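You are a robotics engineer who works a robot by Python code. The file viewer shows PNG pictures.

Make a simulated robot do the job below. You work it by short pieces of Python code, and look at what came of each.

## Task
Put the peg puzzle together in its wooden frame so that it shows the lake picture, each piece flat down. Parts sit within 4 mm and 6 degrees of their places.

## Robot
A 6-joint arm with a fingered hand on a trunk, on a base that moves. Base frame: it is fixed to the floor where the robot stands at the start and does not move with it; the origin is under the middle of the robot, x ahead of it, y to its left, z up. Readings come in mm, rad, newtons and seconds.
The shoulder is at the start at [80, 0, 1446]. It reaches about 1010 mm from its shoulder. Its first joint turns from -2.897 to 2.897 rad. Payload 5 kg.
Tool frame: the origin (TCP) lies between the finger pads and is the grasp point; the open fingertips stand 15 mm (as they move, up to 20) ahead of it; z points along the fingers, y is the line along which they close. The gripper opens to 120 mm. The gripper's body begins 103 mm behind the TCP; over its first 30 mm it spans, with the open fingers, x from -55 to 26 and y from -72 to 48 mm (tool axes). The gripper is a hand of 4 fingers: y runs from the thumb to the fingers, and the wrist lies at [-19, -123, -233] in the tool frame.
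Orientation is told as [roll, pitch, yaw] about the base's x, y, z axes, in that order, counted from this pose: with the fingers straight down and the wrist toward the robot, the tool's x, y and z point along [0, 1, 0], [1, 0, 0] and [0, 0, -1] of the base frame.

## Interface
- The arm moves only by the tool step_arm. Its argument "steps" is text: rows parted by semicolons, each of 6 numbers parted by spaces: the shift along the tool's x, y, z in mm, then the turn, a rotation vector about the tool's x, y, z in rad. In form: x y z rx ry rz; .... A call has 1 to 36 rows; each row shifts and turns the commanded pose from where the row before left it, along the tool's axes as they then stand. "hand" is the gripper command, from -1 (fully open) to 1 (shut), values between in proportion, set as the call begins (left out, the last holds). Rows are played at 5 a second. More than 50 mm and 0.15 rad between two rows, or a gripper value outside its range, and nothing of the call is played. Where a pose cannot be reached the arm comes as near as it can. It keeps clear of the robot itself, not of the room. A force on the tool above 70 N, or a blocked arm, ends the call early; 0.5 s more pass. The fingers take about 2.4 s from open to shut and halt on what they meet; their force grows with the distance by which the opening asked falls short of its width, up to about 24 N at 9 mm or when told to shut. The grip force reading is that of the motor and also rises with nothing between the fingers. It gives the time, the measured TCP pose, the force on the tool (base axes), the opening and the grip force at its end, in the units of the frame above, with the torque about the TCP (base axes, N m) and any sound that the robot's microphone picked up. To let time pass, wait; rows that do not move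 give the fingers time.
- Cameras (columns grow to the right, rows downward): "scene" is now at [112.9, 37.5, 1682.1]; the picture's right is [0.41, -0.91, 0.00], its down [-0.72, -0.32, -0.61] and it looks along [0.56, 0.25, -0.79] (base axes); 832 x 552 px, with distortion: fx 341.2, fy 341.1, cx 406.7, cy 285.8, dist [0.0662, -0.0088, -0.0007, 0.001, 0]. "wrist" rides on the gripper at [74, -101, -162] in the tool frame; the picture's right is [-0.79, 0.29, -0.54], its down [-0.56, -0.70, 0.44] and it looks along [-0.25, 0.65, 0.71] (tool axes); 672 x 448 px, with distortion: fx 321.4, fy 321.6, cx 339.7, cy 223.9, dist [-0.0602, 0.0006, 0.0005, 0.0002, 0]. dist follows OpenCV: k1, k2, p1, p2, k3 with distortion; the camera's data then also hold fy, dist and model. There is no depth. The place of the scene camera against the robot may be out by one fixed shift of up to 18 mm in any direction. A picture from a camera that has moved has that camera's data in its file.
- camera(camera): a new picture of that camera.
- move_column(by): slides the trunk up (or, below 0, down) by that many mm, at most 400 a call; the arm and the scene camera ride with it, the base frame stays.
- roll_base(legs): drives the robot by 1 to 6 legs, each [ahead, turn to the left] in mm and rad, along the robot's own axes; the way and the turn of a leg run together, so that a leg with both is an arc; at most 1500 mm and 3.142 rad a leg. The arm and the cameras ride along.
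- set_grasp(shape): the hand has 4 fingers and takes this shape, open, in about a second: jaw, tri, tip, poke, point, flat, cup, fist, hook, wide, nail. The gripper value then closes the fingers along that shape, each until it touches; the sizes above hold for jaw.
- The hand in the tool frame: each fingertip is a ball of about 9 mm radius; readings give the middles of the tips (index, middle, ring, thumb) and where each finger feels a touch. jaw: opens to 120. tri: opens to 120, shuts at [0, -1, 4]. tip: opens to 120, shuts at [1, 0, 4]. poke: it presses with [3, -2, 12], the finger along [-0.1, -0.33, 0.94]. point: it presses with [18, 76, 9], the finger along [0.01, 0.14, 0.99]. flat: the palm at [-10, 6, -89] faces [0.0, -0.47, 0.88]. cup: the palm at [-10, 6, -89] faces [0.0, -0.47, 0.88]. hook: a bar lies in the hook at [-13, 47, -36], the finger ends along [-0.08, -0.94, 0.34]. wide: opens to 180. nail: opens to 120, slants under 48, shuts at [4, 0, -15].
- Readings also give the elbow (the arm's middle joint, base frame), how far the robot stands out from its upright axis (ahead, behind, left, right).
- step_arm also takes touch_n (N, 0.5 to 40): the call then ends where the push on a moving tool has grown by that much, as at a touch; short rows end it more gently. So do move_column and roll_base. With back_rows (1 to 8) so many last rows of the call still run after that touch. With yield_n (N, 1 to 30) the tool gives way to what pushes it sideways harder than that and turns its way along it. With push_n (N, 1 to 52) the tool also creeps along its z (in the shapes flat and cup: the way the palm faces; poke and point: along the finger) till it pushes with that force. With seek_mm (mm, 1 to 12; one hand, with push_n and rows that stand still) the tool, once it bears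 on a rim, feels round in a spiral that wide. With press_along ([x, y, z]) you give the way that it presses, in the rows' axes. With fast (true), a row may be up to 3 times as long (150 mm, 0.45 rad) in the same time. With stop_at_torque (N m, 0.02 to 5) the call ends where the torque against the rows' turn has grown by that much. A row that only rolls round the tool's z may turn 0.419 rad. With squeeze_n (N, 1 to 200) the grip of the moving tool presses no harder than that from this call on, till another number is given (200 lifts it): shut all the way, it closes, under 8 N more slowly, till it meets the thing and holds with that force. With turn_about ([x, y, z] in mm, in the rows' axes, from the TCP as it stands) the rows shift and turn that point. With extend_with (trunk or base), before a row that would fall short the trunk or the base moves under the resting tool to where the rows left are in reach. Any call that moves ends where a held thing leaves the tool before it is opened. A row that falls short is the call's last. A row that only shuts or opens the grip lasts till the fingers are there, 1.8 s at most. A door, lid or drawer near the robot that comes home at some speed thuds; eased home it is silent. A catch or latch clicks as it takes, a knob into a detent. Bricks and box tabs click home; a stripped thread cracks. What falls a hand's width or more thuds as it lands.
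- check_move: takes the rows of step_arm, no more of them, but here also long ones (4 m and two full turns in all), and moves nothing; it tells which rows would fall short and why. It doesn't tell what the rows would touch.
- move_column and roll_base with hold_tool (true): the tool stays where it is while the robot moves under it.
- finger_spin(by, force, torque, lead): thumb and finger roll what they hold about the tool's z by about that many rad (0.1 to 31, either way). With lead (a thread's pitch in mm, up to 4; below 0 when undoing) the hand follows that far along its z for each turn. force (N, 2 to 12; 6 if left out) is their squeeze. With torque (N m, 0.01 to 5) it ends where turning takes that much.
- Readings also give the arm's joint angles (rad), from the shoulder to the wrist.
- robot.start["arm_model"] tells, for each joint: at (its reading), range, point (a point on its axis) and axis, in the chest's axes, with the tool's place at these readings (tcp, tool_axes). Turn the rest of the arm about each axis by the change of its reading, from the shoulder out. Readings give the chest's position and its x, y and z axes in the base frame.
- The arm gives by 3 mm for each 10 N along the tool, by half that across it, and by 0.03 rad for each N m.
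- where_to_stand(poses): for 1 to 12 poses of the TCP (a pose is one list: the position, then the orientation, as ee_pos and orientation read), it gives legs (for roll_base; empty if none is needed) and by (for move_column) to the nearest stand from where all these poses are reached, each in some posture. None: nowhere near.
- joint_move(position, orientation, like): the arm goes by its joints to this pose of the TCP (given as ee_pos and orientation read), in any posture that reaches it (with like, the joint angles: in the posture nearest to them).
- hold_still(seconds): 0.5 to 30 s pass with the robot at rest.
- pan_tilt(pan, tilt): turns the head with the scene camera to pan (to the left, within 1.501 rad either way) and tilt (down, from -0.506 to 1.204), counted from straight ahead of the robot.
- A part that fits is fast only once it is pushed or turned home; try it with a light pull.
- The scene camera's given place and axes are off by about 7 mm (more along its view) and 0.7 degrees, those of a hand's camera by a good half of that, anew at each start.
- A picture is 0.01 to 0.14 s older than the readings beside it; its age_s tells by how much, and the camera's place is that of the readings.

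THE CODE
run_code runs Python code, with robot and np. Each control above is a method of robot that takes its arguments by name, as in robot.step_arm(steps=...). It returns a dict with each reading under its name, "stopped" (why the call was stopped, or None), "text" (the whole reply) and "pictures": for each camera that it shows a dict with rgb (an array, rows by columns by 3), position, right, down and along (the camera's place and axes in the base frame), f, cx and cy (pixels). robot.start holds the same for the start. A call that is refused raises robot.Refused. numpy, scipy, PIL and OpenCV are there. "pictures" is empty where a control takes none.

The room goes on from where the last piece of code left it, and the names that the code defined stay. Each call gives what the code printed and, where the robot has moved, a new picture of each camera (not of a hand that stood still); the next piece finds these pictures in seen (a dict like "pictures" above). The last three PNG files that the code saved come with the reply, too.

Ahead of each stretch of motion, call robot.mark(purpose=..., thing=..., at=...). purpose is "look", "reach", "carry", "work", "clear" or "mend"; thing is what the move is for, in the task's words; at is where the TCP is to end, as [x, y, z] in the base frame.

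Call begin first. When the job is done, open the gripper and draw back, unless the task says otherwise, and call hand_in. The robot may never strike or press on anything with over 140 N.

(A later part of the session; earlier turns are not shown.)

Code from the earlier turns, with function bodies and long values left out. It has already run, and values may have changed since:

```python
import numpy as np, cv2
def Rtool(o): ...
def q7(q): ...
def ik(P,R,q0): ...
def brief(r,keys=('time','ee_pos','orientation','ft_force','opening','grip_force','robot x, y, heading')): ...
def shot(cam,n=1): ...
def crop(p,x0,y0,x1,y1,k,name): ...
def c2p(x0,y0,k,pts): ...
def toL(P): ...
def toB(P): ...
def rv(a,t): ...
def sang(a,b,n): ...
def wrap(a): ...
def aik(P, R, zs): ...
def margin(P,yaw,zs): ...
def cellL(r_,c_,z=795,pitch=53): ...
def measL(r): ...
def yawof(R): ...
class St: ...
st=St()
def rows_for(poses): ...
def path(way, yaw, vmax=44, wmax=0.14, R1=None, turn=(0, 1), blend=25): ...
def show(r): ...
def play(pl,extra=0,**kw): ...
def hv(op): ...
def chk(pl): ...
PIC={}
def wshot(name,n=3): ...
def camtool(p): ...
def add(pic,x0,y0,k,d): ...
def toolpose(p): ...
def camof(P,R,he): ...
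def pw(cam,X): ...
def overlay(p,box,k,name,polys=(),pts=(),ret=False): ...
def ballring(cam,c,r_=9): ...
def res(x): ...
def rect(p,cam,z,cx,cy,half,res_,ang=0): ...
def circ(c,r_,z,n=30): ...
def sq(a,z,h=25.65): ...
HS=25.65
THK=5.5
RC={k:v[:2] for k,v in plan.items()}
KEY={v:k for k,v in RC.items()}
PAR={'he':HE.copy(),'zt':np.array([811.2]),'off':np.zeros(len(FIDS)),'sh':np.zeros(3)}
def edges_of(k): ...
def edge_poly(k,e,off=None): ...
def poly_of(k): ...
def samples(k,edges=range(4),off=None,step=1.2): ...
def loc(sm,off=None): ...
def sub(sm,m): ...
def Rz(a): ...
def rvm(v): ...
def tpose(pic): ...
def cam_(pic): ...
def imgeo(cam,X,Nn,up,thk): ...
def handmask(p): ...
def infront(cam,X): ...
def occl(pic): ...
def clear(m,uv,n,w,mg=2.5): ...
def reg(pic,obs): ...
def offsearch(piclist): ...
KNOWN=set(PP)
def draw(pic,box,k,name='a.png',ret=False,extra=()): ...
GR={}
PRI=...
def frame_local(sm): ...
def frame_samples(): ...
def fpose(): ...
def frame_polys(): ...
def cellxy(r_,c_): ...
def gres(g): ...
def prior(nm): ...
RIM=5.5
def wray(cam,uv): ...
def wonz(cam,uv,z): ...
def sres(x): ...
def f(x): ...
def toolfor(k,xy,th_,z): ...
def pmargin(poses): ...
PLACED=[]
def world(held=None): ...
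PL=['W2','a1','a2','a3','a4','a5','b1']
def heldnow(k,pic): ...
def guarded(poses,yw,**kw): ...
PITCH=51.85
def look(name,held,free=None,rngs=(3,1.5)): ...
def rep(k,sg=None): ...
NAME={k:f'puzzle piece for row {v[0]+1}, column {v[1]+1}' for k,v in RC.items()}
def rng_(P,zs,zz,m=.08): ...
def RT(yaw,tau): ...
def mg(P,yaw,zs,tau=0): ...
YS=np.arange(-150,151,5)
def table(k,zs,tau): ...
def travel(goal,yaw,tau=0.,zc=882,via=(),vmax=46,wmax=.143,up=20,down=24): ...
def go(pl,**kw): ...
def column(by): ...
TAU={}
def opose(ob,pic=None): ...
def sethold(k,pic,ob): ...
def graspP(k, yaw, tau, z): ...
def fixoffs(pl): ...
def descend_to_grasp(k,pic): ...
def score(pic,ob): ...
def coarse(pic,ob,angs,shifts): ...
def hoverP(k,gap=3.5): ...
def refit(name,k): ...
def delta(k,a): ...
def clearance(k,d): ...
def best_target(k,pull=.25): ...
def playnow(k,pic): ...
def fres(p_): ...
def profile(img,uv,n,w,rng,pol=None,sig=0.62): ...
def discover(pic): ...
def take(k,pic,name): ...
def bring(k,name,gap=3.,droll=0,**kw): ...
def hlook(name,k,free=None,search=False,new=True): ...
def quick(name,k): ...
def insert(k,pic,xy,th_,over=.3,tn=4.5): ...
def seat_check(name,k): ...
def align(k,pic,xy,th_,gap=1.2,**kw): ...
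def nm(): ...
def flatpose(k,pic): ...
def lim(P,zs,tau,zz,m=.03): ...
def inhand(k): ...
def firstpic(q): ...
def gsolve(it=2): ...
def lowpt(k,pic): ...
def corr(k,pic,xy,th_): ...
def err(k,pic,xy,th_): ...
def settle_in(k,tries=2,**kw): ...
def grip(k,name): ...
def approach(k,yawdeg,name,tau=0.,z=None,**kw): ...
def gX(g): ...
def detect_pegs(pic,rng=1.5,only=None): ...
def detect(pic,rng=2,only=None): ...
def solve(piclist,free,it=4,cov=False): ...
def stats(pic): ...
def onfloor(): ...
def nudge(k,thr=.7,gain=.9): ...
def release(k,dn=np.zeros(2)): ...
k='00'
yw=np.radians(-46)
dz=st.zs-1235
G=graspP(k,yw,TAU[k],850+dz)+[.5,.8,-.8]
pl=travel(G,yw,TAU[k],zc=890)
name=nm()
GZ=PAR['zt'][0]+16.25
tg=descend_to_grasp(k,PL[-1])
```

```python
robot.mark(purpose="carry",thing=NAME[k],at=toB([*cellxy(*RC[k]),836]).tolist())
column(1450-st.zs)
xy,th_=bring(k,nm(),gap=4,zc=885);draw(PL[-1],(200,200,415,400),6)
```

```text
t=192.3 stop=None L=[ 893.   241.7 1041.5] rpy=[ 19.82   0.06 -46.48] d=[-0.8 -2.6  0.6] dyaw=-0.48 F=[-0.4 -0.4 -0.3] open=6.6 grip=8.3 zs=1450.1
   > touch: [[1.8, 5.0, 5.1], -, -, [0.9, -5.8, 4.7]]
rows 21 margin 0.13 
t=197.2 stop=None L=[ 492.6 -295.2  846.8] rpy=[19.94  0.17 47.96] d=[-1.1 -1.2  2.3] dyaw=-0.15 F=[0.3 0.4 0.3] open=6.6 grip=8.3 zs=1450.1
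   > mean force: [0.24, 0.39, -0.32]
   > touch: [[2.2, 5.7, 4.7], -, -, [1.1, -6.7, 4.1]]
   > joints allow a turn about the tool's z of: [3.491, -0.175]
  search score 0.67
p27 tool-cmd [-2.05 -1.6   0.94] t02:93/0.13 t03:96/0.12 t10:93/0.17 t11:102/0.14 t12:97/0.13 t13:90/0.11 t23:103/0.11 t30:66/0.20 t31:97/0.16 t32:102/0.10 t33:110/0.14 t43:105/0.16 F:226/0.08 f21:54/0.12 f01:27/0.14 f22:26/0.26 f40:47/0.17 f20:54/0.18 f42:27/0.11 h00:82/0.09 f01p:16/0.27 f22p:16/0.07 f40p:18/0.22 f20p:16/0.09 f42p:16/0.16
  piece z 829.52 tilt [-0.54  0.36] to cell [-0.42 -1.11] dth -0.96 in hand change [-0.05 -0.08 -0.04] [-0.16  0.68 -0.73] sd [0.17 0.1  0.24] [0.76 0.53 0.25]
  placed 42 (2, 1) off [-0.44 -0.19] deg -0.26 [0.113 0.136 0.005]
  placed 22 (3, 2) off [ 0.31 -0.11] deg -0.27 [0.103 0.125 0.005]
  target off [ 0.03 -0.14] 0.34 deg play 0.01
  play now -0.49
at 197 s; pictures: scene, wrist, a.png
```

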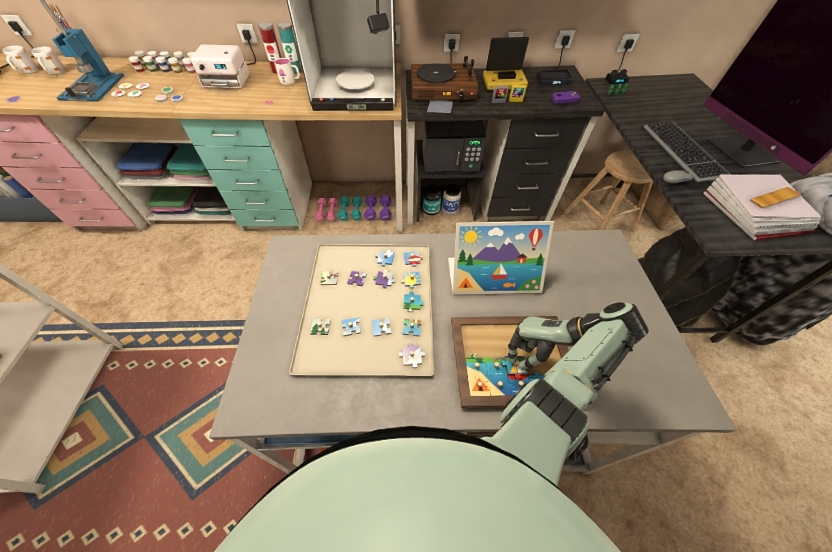

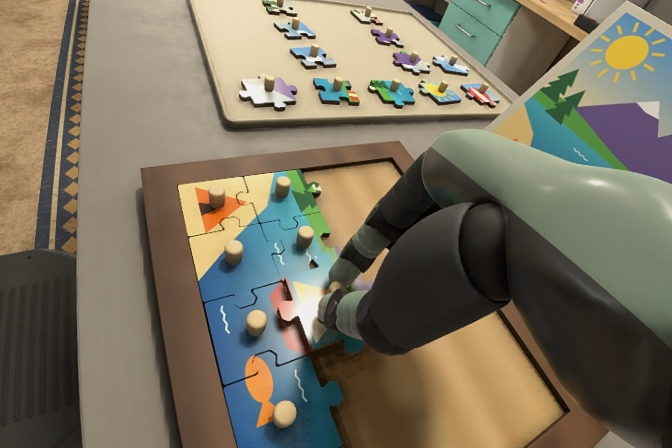

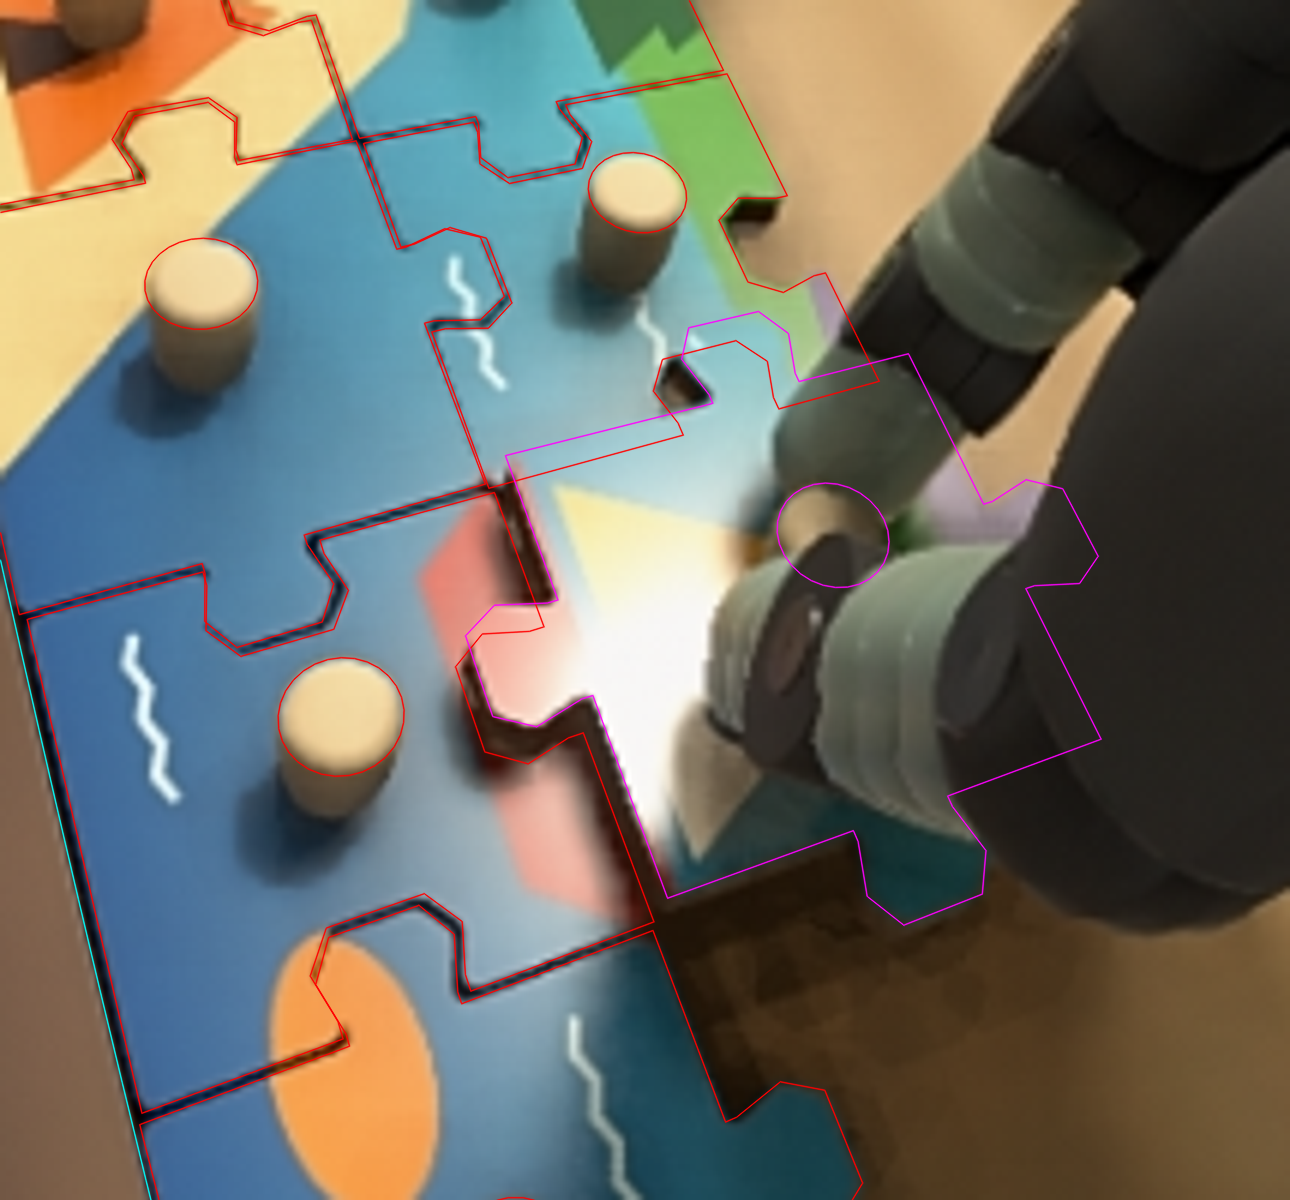

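```python
def settle_in(k,tries=2,over=.3,**kw):
    pic=PL[-1];xy,th_=best_target(k)
    for i in range(tries+1):
        e_=err(k,pic,xy,th_);P,e=heldnow(k,pic);gap=P[2]-PAR['fz'][1]-THK
        if e_[0]<.9 and e_[1]<1.7 and (i>0 or gap<3.5):
            insert(k,pic,xy,th_,over=over);pic=nm();h=seat_check(pic,k);print('ABOVE SEAT %.2f'%h);draw(pic,(200,200,415,400),6);return h
        if i==tries: break
        align(k,pic,xy,th_,1.3+26*np.hypot(*e[:2]),**kw);kw={};pic=nm();hlook(pic,k,search=True);xy,th_=best_target(k);playnow(k,pic)
    print('NOT LOWERED');draw(pic,(200,200,415,400),6)
def stats(pic): return ' '.join(f"{g['ob']}:{len(g['sd'])}/{np.median(np.abs(gres(g))):.2f}" for g in GR[pic] if not g.get('peg') and (g['ob'][0]!='t' or len(GR[pic])<14))
h=settle_in(k)
```

```text
target off [ 0.03 -0.14] 0.34 deg play 0.01
  move [ 0.49  1.05 -2.51] 1.30 deg
t=198.3 stop=None L=[ 492.2 -294.9  843.8] rpy=[20.    0.11 49.22] d=[-2.  -2.   1.8] dyaw=-0.19 F=[ 0.2  0.2 -0.4] open=6.6 grip=7.7 zs=1450.1
   > mean force: [-0.02, 0.36, -0.36]
   > touch: [[1.2, 6.3, 5.6], -, -, [1.2, -6.2, 3.6]]
   > joints allow a turn about the tool's z of: [3.491, -0.175]
  search score 0.70
p28 tool-cmd [-2.43 -1.61  0.93] F:223/0.08 f21:54/0.14 f01:27/0.19 f22:25/0.26 f40:47/0.16 f20:55/0.14 f42:24/0.09 h00:86/0.14
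  piece z 827.00 tilt [-0.4   0.31] to cell [-0.37 -0.1 ] dth 0.28 in hand change [-0.09 -0.03 -0.04] [-0.08  0.59 -0.02] sd [0.17 0.1  0.24] [0.76 0.56 0.25]
  placed 42 (2, 1) off [-0.42 -0.19] deg -0.25 [0.12  0.138 0.005]
  placed 22 (3, 2) off [ 0.3  -0.13] deg -0.33 [0.099 0.128 0.005]
  target off [ 0.05 -0.15] 0.33 deg play 0.00
  play now -0.40
  move [ 0.44 -0.02  0.  ] 0.05 deg down 7.1
t=200.5 stop=None L=[ 493.6 -294.2  836. ] rpy=[20.    0.11 49.22] d=[-1.  -1.2  1.3] dyaw=-0.24 F=[-0.6 -0.2  1. ] open=6.7 grip=8.4 zs=1450.1
   > mean force: [0.22, -0.09, 0.93]
   > touch: [[2.2, 5.8, 5.5], -, -, [0.5, -5.3, 3.7]]
   > joints allow a turn about the tool's z of: [3.491, -0.175]
p29 tool-cmd [-2.1  -1.15  1.24] F:205/0.12 f21:54/0.16 f01:27/0.17 f22:16/0.11 f40:47/0.25 f20:56/0.16 f42:25/0.16 h00:75/0.19
  piece z 819.96 tilt [-0.46  0.15] to cell [0.86 0.46] dth 0.15 in hand change [ 0.3  -0.3  -0.01] [-0.24  0.57 -0.12] sd [0.2  0.14 0.24] [0.89 0.73 0.33]
  placed 42 (2, 1) off [-0.27 -0.01] deg -0.16 [0.117 0.139 0.005]
  placed 22 (3, 2) off [ 0.31 -0.13] deg -0.29 [0.108 0.124 0.006]
ABOVE SEAT 0.04
at 201 s; pictures: scene, wrist, a.png
```

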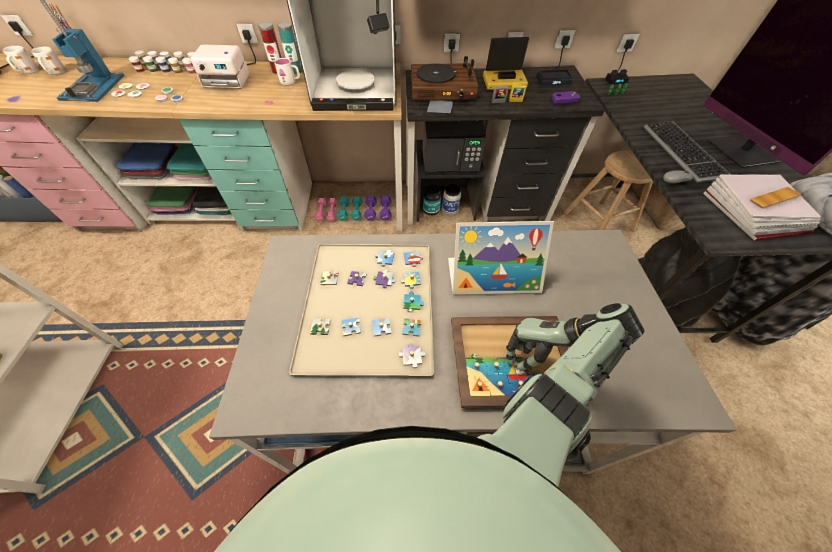

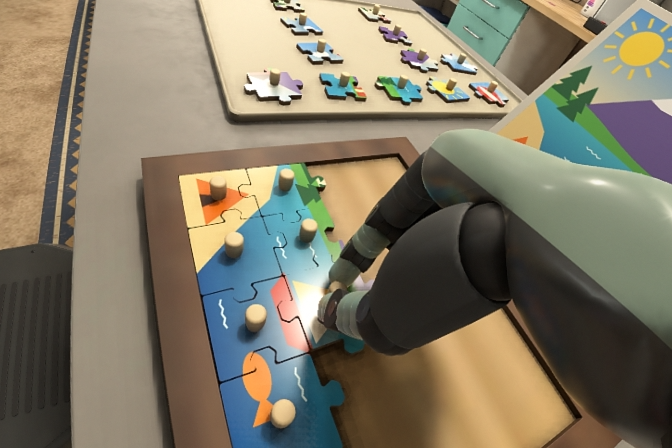

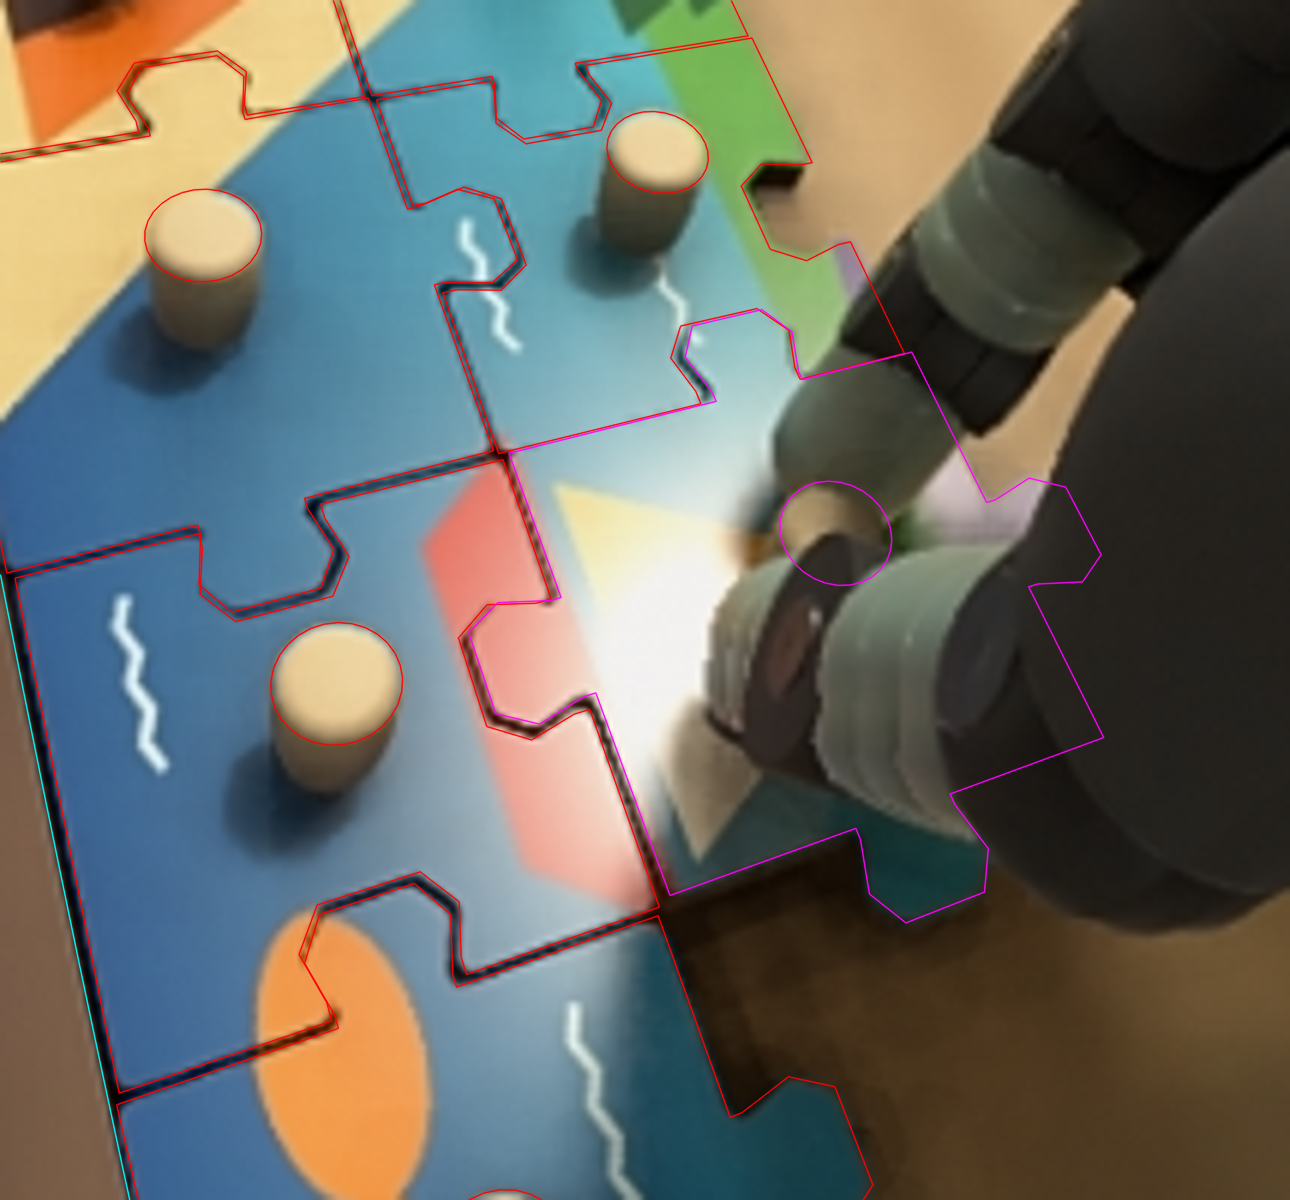

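```python
def _det2(pic,rng=2,only=None):
    p=PIC[pic];cam=cam_(pic);m,hm=occl(pic);G=[g for g in GR.get(pic,[]) if only is not None and g['ob'] not in only]
    placed={RC[o[1:3]] for o in p['obs'] if o[0]=='f'}
    for ob in p['obs']:
        if only is not None and ob not in only: continue
        hh=None
        if ob=='F':
            sm=frame_samples();q=frame_local(sm);keep=np.ones(len(q),bool)
            for (r_,c_) in placed: keep&=~((sm['o']==0)&(np.abs(q[:,0]-(1.5-r_)*PITCH)<PITCH/2+5)&(np.abs(q[:,1]-(2-c_)*PITCH)<PITCH/2+5))
            sm=sub(sm,keep);thk=np.full(keep.sum(),RIM)
        else:
            k=ob[1:3]
            if ob[0]=='t' and k not in KNOWN: continue
            if ob[0]=='h':
                Ph=opose(ob,pic)[0]
                if Ph[2]-PAR['fz'][1]<THK-1 and np.linalg.norm(Ph[:2]-cellxy(*RC[k]))<4: hh=max(Ph[2]-PAR['fz'][1],0)
            sm=samples(k,step=1.2 if ob[0]=='h' else 1.8);thk=np.full(len(sm['f']),THK)
            sm['seam']=np.array([(ob[0]=='f' or hh is not None) and (f is None or nb in placed) for _,_,f,nb in edges_of(k)])[sm['e']]
            sm['wall']=np.array([f is None for _,_,f,nb in edges_of(k)])[sm['e']]
            m_=~(sm['seam']&~sm['wall'])|(ob[0]=='h');sm=sub(sm,m_);thk=thk[m_]
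            if not len(thk): continue
        g=dict(pic=pic,ob=ob,sm=sm);X,R=gX(g);ok=infront(cam,X)
        if ok.sum()<5: continue
        sm=sub(sm,ok);X=X[ok];thk=thk[ok];Nn=np.c_[sm['n'],np.zeros(len(X))]@R.T
        uv,n,w=imgeo(cam,X,Nn,R[:,2],thk);infl=np.ones(len(w))
        if ob=='F':
            pol=(sm['o']==0)&(w>3.2);use=pol|(w<.01)|((sm['o']==1)&(w>2.2))
        else:
            gw=((pw(cam,X+Nn*.55-[0,0,hh or 0])-uv)*n).sum(1);w=np.where(sm['seam'],np.maximum(gw,0),w);pol=w>3.2;use=np.ones(len(w),bool)
            if hh is not None: infl=np.where(sm['seam'],2.,1.)
        w=np.where(pol,0,w)
        ok=use&clear(m if ob[0]=='h' else m|hm,uv,n,w,2.5)
        if ok.sum()<5: continue
        sm=sub(sm,ok);uv,n,w,pol,infl=uv[ok],n[ok],w[ok],pol[ok],infl[ok]
        s1,sd,ok=profile(p['f32'],uv,n,w,rng,pol)
        if ok.sum()<5: continue
        G.append(dict(pic=pic,ob=ob,sm=sub(sm,ok),uv=(uv+n*s1[:,None])[ok],n=n[ok],sd=(sd*infl)[ok],w=w[ok]))
    GR[pic]=G
hlook(PL[-1],k,new=False);draw(PL[-1],(250,230,400,380),8)
```

```text
p29 tool-cmd [-2.1  -1.15  1.24] F:205/0.12 f21:54/0.15 f01:27/0.17 f22:15/0.15 f40:47/0.27 f20:56/0.15 f42:25/0.17 h00:68/0.14
  piece z 819.96 tilt [ 0.06 -0.17] to cell [0.49 0.56] dth 0.27 in hand change [ 0.14  0.05 -0.01] [-0.13 -0.03  0.12] sd [0.24 0.2  0.25] [1.04 1.01 0.46]
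  placed 42 (2, 1) off [-0.27 -0.01] deg -0.16 [0.117 0.139 0.005]
  placed 22 (3, 2) off [ 0.3  -0.13] deg -0.31 [0.107 0.123 0.006]
at 201 s; pictures: a.png
```

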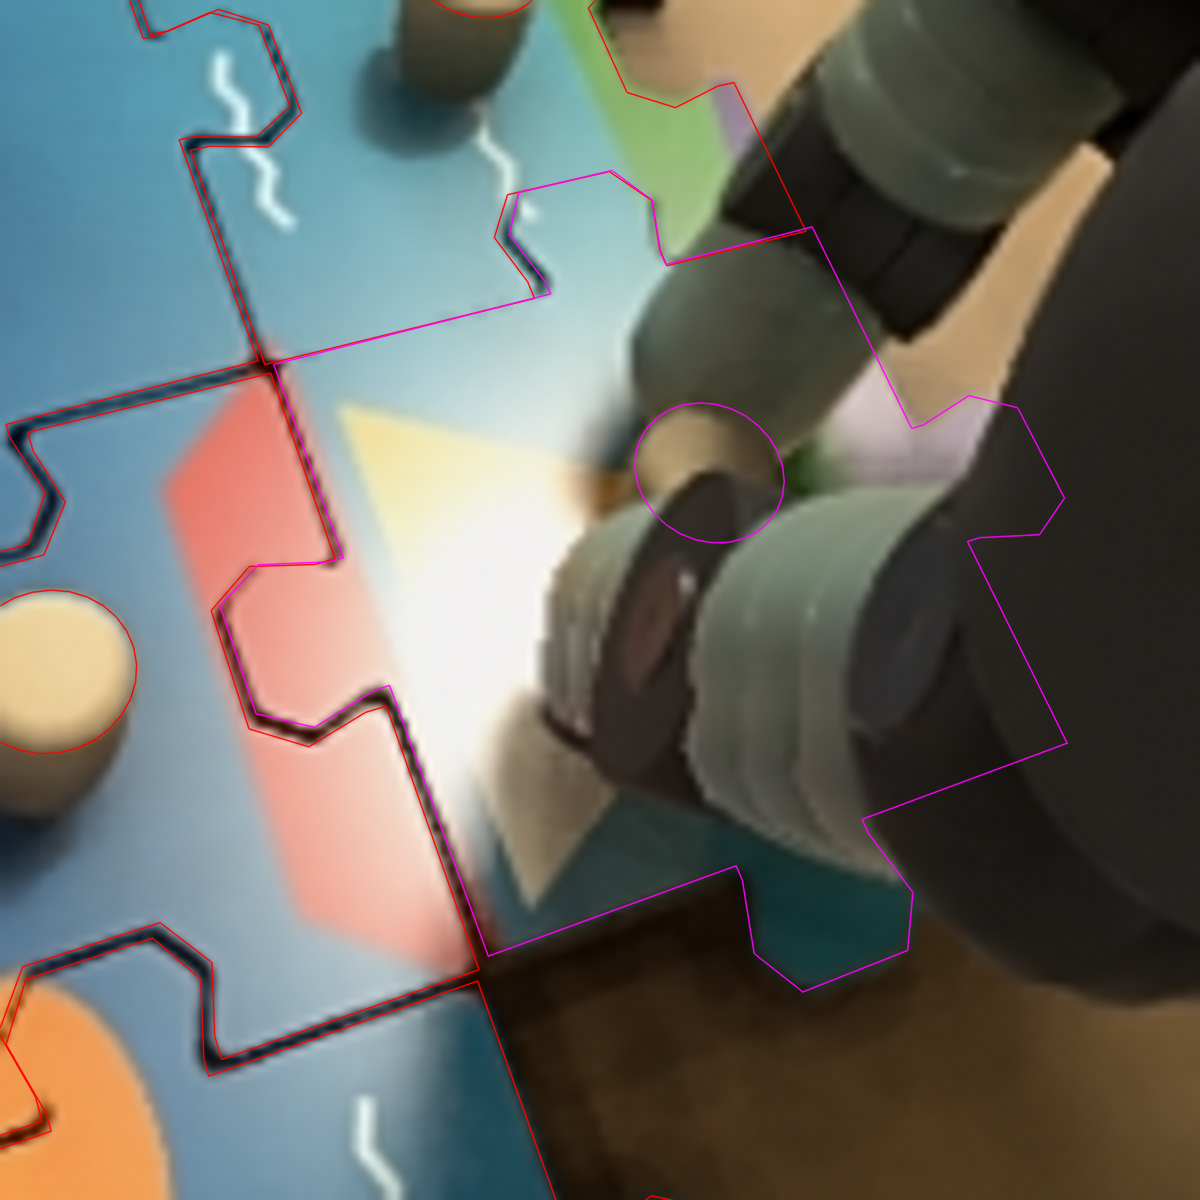

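```python
release(k,nudge(k));sg=gsolve()
def table(k,zs,tau,roll=3):
    need=wrap(PAR['F'][2]-PAR['t'+k][2]-np.radians(roll));best=(-9,0,0);a=PAR['t'+k];c=cellxy(*RC[k])
    for y in YS:
        m=min(mg([*a[:2],z],np.radians(y),zs,tau) for z in (826,865))
        if m<=best[0] or m<0: continue
        y2=wrap(np.radians(y)+need);m=min(m,*[mg([*c,z],y2+d,zs,tau) for z,d in ((835,.1),(835,-.1),(872,0))])
        if m>best[0]: best=(float(round(m,2)),int(y),int(round(np.degrees(y2))))
    return best
for q in ('33','23','30','12','11','43','10','13','31','02','32','03'):
    print(q,RC[q],' '.join(f'{zs}/{t}:{table(q,zs,np.radians(t))}' for zs,t in ((1450,0),(1450,15),(1400,0),(1400,15),(1346,0),(1346,15),(1346,22))))
```

```text
seated off [0.51 0.58] h 0.04 on floor
t=200.9 stop=None L=[ 492.9 -295.8  835.2] rpy=[20.    0.11 49.22] d=[-1.3 -2.3  0.5] dyaw=-0.24 F=[0.6 0.2 0.5] open=6.7 grip=8.1 zs=1450.1
   > touch: [[2.2, 5.4, 5.4], -, -, [1.2, -6.2, 5.0]]
   > joints allow a turn about the tool's z of: [3.491, -0.175]
t=202.5 stop=None L=[ 493.  -295.9  835. ] rpy=[20.    0.11 49.22] d=[-1.2 -2.4  0.3] dyaw=-0.24 F=[ 0.  -0.6  0.2] open=22.7 grip=0.1 zs=1450.1
   > mean force: [0.16, -0.08, 0.4]
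   > joints allow a turn about the tool's z of: [3.491, -0.175]
p30 F:206/0.08 f21:54/0.15 f01:27/0.07 f22:23/0.19 f40:47/0.07 f20:57/0.18 f42:25/0.15
  placed 00 (2, 2) off [ 0.32 -0.46] deg 0.27 [0.339 0.219 0.012]
  placed 42 (2, 1) off [-0.18  0.07] deg -0.08 
  placed 22 (3, 2) off [ 0.19 -0.17] deg -0.39 
he [-0.289 -1.37   1.959] [-0.03   0.358  0.367] zt [810.929] F [ 515.876 -293.24     0.008] [104.297 130.141  24.512] [819.839 819.879]
 placed: (3, 0):(-0.65,0.79,-0.50) (3, 1):(-0.34,0.29,0.28) (3, 2):(0.16,-0.15,-0.59) (3, 3):(-0.42,-0.52,-0.20) (3, 4):(0.12,-1.16,0.25) (2, 0):(-0.31,0.23,-0.56) (2, 1):(-0.11,0.18,0.15) (2, 2):(0.39,-0.54,0.27)
33 (2, 3) 1450/0:(0.74, -25, -20) 1450/15:(0.8, -45, -40) 1400/0:(0.6, -25, -20) 1400/15:(0.66, -45, -40) 1346/0:(0.46, -25, -20) 1346/15:(0.52, -45, -40) 1346/22:(0.55, -55, -50)
23 (2, 4) 1450/0:(0.35, 60, -117) 1450/15:(0.29, 35, -142) 1400/0:(0.33, 75, -102) 1400/15:(0.28, 45, -132) 1346/0:(0.25, 75, -102) 1346/15:(0.29, 60, -117) 1346/22:(0.26, 45, -132)
30 (1, 0) 1450/0:(0.73, -5, -5) 1450/15:(0.76, -20, -20) 1400/0:(0.6, -10, -10) 1400/15:(0.63, -20, -20) 1346/0:(0.46, -10, -10) 1346/15:(0.5, -25, -25) 1346/22:(0.52, -25, -25)
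12 (1, 1) 1450/0:(0.18, -30, 65) 1450/15:(0.26, -55, 40) 1400/0:(0.22, -50, 45) 1400/15:(0.25, -70, 25) 1346/0:(0.2, -65, 30) 1346/15:(0.25, -85, 10) 1346/22:(0.26, -90, 5)
11 (1, 2) 1450/0:(0.13, -20, 79) 1450/15:(0.08, -55, 44) 1400/0:(0.13, -40, 59) 1400/15:(0.18, -65, 34) 1346/0:(0.12, -55, 44) 1346/15:(0.16, -75, 24) 1346/22:(0.18, -85, 14)
43 (1, 3) 1450/0:(0.45, -55, 29) 1450/15:(0.47, -75, 9) 1400/0:(0.33, -55, 29) 1400/15:(0.36, -70, 14) 1346/0:(0.2, -50, 34) 1346/15:(0.25, -70, 14) 1346/22:(0.28, -80, 4)
10 (1, 4) 1450/0:(-9, 0, 0) 1450/15:(-1.0, -35, 52) 1400/0:(-1.0, -25, 62) 1400/15:(-1.0, -50, 37) 1346/0:(0.11, -35, 52) 1346/15:(0.16, -60, 27) 1346/22:(0.14, -70, 17)
13 (0, 0) 1450/0:(0.34, -25, 56) 1450/15:(0.42, -50, 31) 1400/0:(0.38, -50, 31) 1400/15:(0.46, -70, 11) 1346/0:(0.38, -65, 16) 1346/15:(0.44, -85, -4) 1346/22:(0.46, -90, -9)
31 (0, 1) 1450/0:(0.8, 0, -13) 1450/15:(0.86, -20, -33) 1400/0:(0.66, 0, -13) 1400/15:(0.72, -20, -33) 1346/0:(0.51, 0, -13) 1346/15:(0.57, -20, -33) 1346/22:(0.62, -30, -43)
02 (0, 2) 1450/0:(-9, 0, 0) 1450/15:(-9, 0, 0) 1400/0:(-9, 0, 0) 1400/15:(-9, 0, 0) 1346/0:(-0.0, -15, 82) 1346/15:(0.11, -45, 52) 1346/22:(0.14, -60, 37)
32 (0, 3) 1450/0:(0.72, 35, -67) 1450/15:(0.77, 15, -87) 1400/0:(0.59, 35, -67) 1400/15:(0.64, 15, -87) 1346/0:(0.46, 30, -72) 1346/15:(0.5, 15, -87) 1346/22:(0.55, 5, -97)
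03 (0, 4) 1450/0:(-9, 0, 0) 1450/15:(-9, 0, 0) 1400/0:(-9, 0, 0) 1400/15:(-9, 0, 0) 1346/0:(0.09, -10, -109) 1346/15:(0.24, -30, -129) 1346/22:(0.29, -30, -129)
at 203 s; pictures: scene, wrist, b.png
```

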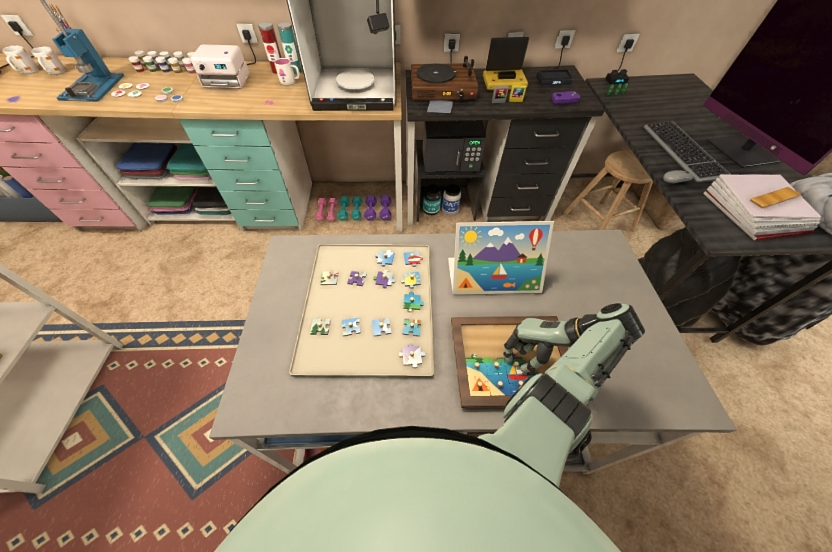

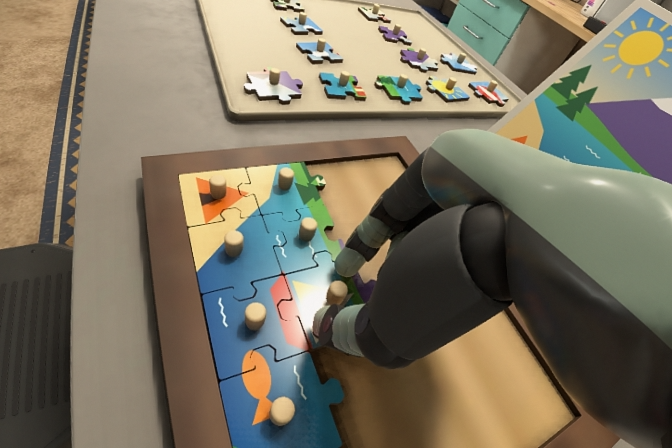

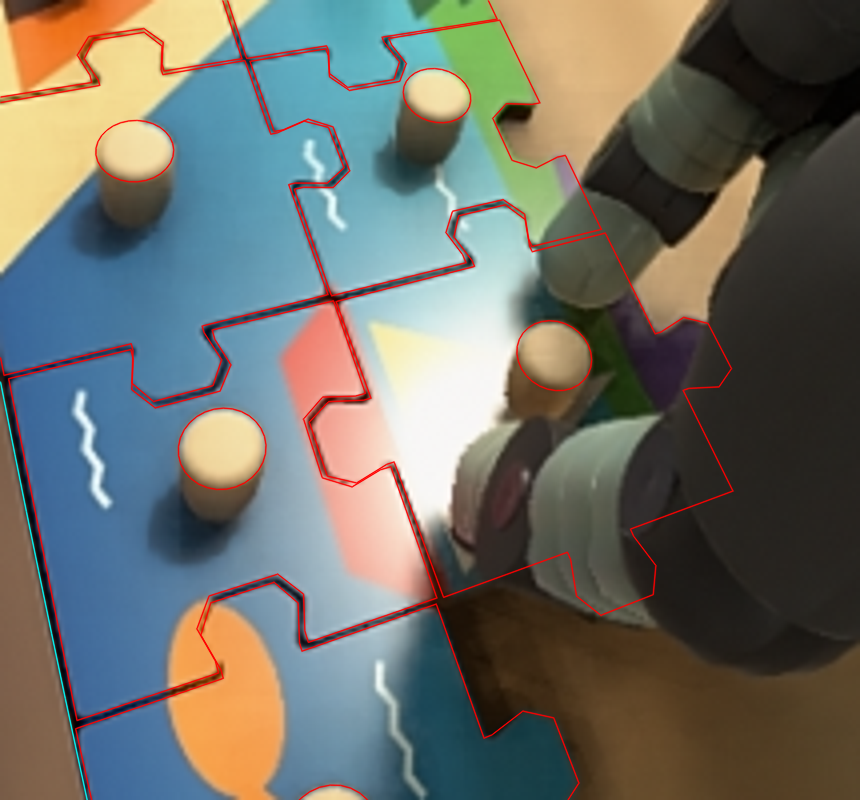

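```python
PITCH=52.0
def clearance(k,d):
    out=[];g=PITCH-2*(HS+PAR['sh'][0]);r_,c_=RC[k]
    for e,(n,t,f,nb) in enumerate(edges_of(k)):
        if f is not None and KEY[nb] not in PLACED: continue
        q,_,_,_=edge_poly(k,e);sgn=np.sign(n[0]*t[1]-n[1]*t[0]);dd=np.diff(q,axis=0);N=sgn*np.c_[dd[:,1],-dd[:,0]];N/=np.linalg.norm(N,axis=1,keepdims=True)
        p=np.vstack([q[:-1],q[1:]]);N=np.vstack([N,N]);m=d[:2]+d[2]*np.c_[-p[:,1],p[:,0]]
        if f is None: gg=.55
        else:
            dn=delta(KEY[nb],PAR['f'+KEY[nb]]);pn=p-np.array(n)*PITCH;m=m-(dn[:2]+dn[2]*np.c_[-pn[:,1],pn[:,0]]);gg=g
        out.append(gg-(m*N).sum(1))
    return np.concatenate(out)
BIAS=np.array([1.9,1.1,-1.1])
k='33';approach(k,-35,nm(),zc=875);take(k,PL[-1],nm())
xy,th_=bring(k,nm(),gap=2.5);draw(PL[-1],(200,200,415,400),6)
```

```text
rows 15 margin 0.17 
t=206.1 stop=None L=[618.3 -21.9 832.6] rpy=[ -0.06  -0.17 -35.19] d=[-0.8 -1.5  1.7] dyaw=-0.19 F=[ 0.2 -0.6  0.5] open=22.7 grip=0.1 zs=1450.1
   > mean force: [-0.35, 0.06, 0.34]
   > joints allow a turn about the tool's z of: [2.094, -2.967]
p31 tool [618.22 -22.7  831.58] minus cmd [-0.89 -2.3   0.63] F:41/0.12 f20:45/0.16 f42:29/0.18
to go [ 0.43  1.58 -4.32]
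corr [ 0.43  1.58 -4.32]
t=206.8 stop=None L=[619.4 -20.3 829.2] rpy=[ -0.06  -0.17 -35.19] d=[-0.2 -1.5  2.6] dyaw=-0.19 F=[-0.7 -0.6 -0.7] open=22.7 grip=0.0 zs=1450.1
   > joints allow a turn about the tool's z of: [1.92, -2.793]
t=208.7 stop=None L=[619.3 -20.4 829.2] rpy=[ -0.06  -0.17 -35.19] d=[-0.2 -1.6  2.6] dyaw=-0.19 F=[0.2 0.  0.5] open=5.9 grip=7.7 zs=1450.1
   > mean force: [0.06, 0.15, 0.42]
   > touch: [[2.4, 3.3, 5.5], -, -, [1.3, -7.4, 4.1]]
   > joints allow a turn about the tool's z of: [1.92, -2.793]
p32 score 0.87 F:42/0.11 f20:44/0.17 f42:25/0.11 | moved [-0.25 -0.15] 4.7 deg in hand [ -1.41    0.912 -17.191   0.002   0.003   0.557] sd [0.035 0.03  0.047]
rows 14 margin 0.68 
t=212.3 stop=None L=[ 490.8 -348.1  846.1] rpy=[ -0.17   0.11 -31.64] d=[-2.1 -2.3  2.1] dyaw=-0.17 F=[ 0.8 -0.2 -0.4] open=5.5 grip=8.0 zs=1450.1
   > mean force: [-0.2, 0.09, -0.24]
   > touch: [[2.7, 4.1, 4.7], -, -, [1.7, -6.3, 4.5]]
   > joints allow a turn about the tool's z of: [2.967, -2.269]
  search score 0.77
p33 tool-cmd [-2.71 -2.27  1.56] F:239/0.08 f40:28/0.08 f41:26/0.18 f20:24/0.19 f42:31/0.14 f00:47/0.14 h33:87/0.09
  piece z 828.28 tilt [1.01 1.67] to cell [-0.38 -0.43] dth -2.11 in hand change [-0.01  0.92 -0.05] [ 0.15  1.75 -1.85] sd [0.21 0.15 0.24] [0.75 0.56 0.34]
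  placed 00 (2, 2) off [ 0.64 -0.48] deg 0.29 [0.093 0.106 0.004]
  placed 40 (3, 3) off [-0.22 -0.37] deg -0.16 [0.089 0.139 0.005]
  target off [ 0.5  -0.54] -0.32 deg play 0.36
  play now -0.56
at 212 s; pictures: scene, wrist, c.png, a.png
```

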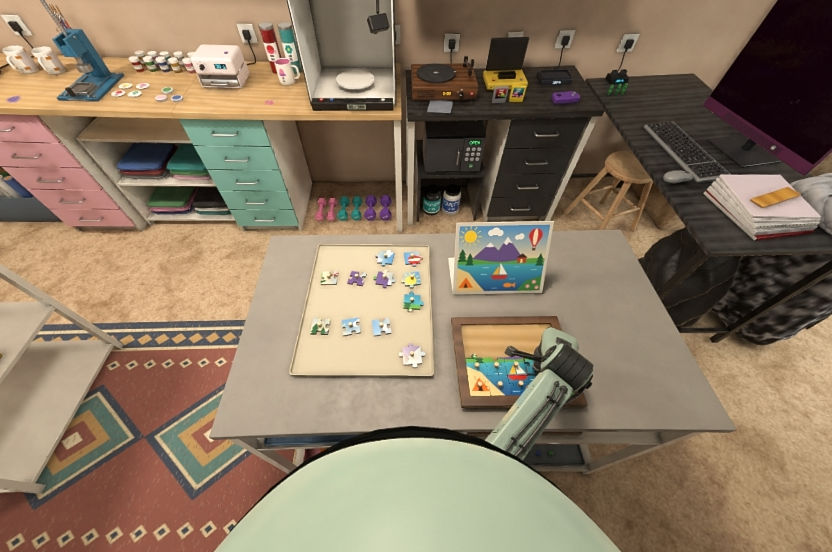

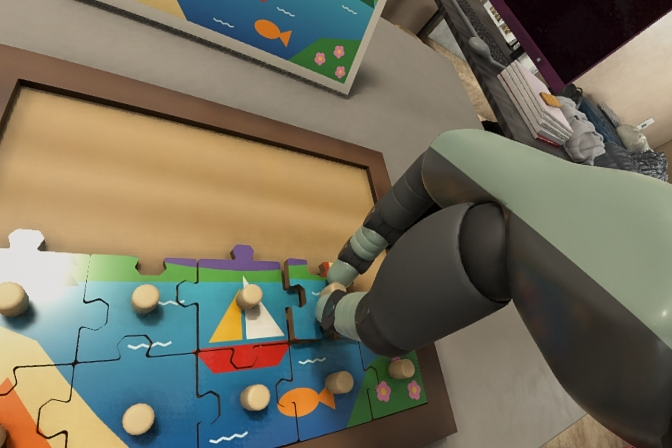

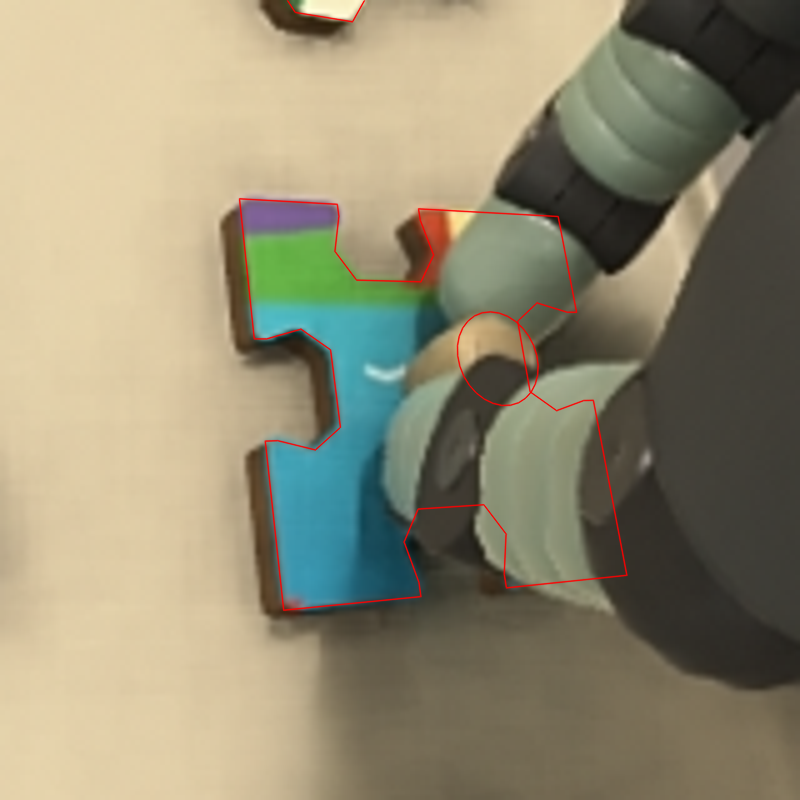

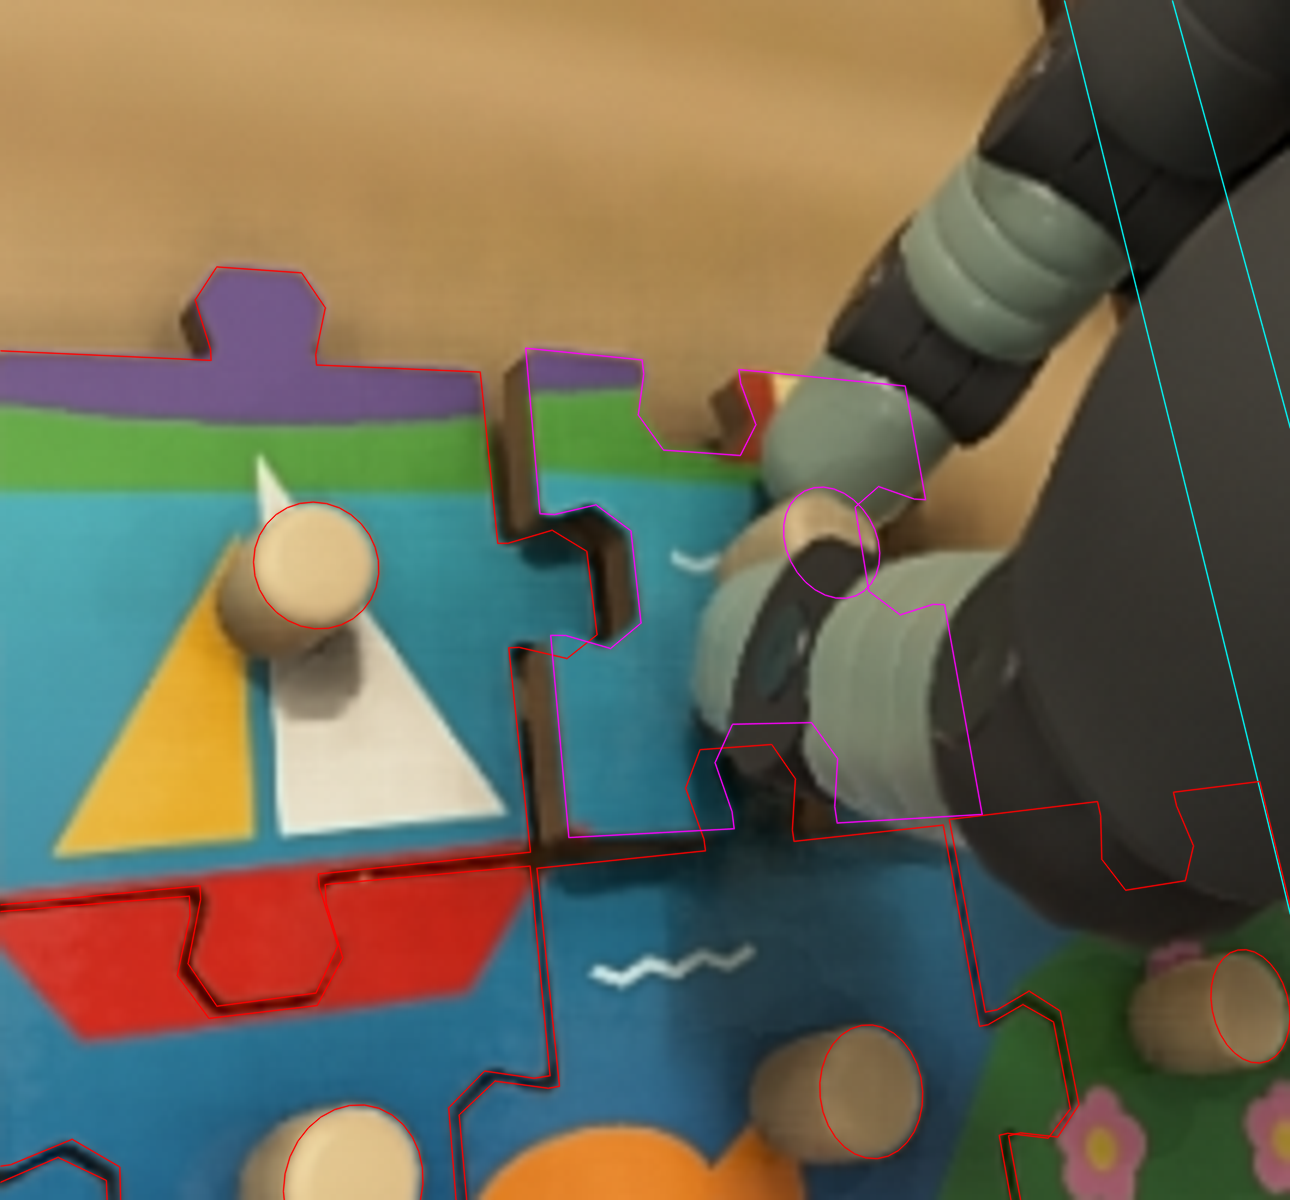

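```python
h=settle_in(k)
```

```text
target off [ 0.5  -0.54] -0.32 deg play 0.36
  move [ 1.05 -0.15 -0.72] 1.80 deg
t=213.2 stop=None L=[ 493.2 -347.1  844.5] rpy=[ -0.23   0.06 -29.98] d=[-0.8 -1.1  1.3] dyaw=-0.30 F=[ 0.1 -0.3  0.3] open=5.5 grip=7.7 zs=1450.1
   > mean force: [-0.14, -0.01, 0.06]
   > touch: [[2.6, 4.0, 4.5], -, -, [0.9, -7.1, 4.0]]
   > joints allow a turn about the tool's z of: [2.967, -2.269]
  search score 0.81
p34 tool-cmd [-2.16 -1.9   1.2 ] F:236/0.09 f40:37/0.08 f41:30/0.24 f20:25/0.23 f42:31/0.13 f00:33/0.14 h33:87/0.10
  piece z 827.20 tilt [0.98 1.69] to cell [ 1.15 -0.21] dth -0.42 in hand change [-0.02  0.92 -0.05] [ 0.14  1.75 -0.04] sd [0.2  0.15 0.24] [0.74 0.56 0.34]
  placed 00 (2, 2) off [ 0.64 -0.41] deg 0.27 [0.094 0.124 0.004]
  placed 40 (3, 3) off [-0.23 -0.34] deg -0.16 [0.083 0.134 0.004]
  target off [ 0.49 -0.51] -0.33 deg play 0.36
  play now -0.12
  move [-0.55 -0.34  0.  ] 0.09 deg down 7.3
t=215.4 stop=None L=[ 491.6 -348.3  836.9] rpy=[ -0.23   0.06 -29.98] d=[-1.8 -1.9  1.3] dyaw=-0.40 F=[-0.3  0.2  0.1] open=5.5 grip=8.0 zs=1450.1
   > mean force: [0.05, 0.16, -0.19]
   > touch: [[3.4, 3.9, 4.8], -, -, [1.2, -7.1, 3.3]]
   > joints allow a turn about the tool's z of: [2.793, -2.269]
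p35 tool-cmd [-2.41 -2.1   1.92] F:234/0.07 f40:25/0.07 f41:25/0.20 f20:24/0.16 f42:31/0.15 f00:31/0.08 h33:83/0.16
  piece z 820.32 tilt [-0.04  1.  ] to cell [ 0.27 -0.74] dth -0.67 in hand change [-0.11  0.9  -0.04] [-0.4   0.66 -0.2 ] sd [0.26 0.19 0.24] [0.9  0.74 0.53]
  placed 00 (2, 2) off [ 0.51 -0.33] deg 0.20 [0.092 0.127 0.004]
  placed 40 (3, 3) off [-0.22 -0.33] deg -0.13 [0.088 0.138 0.005]
ABOVE SEAT 0.44
at 215 s; pictures: scene, wrist, a.png
```

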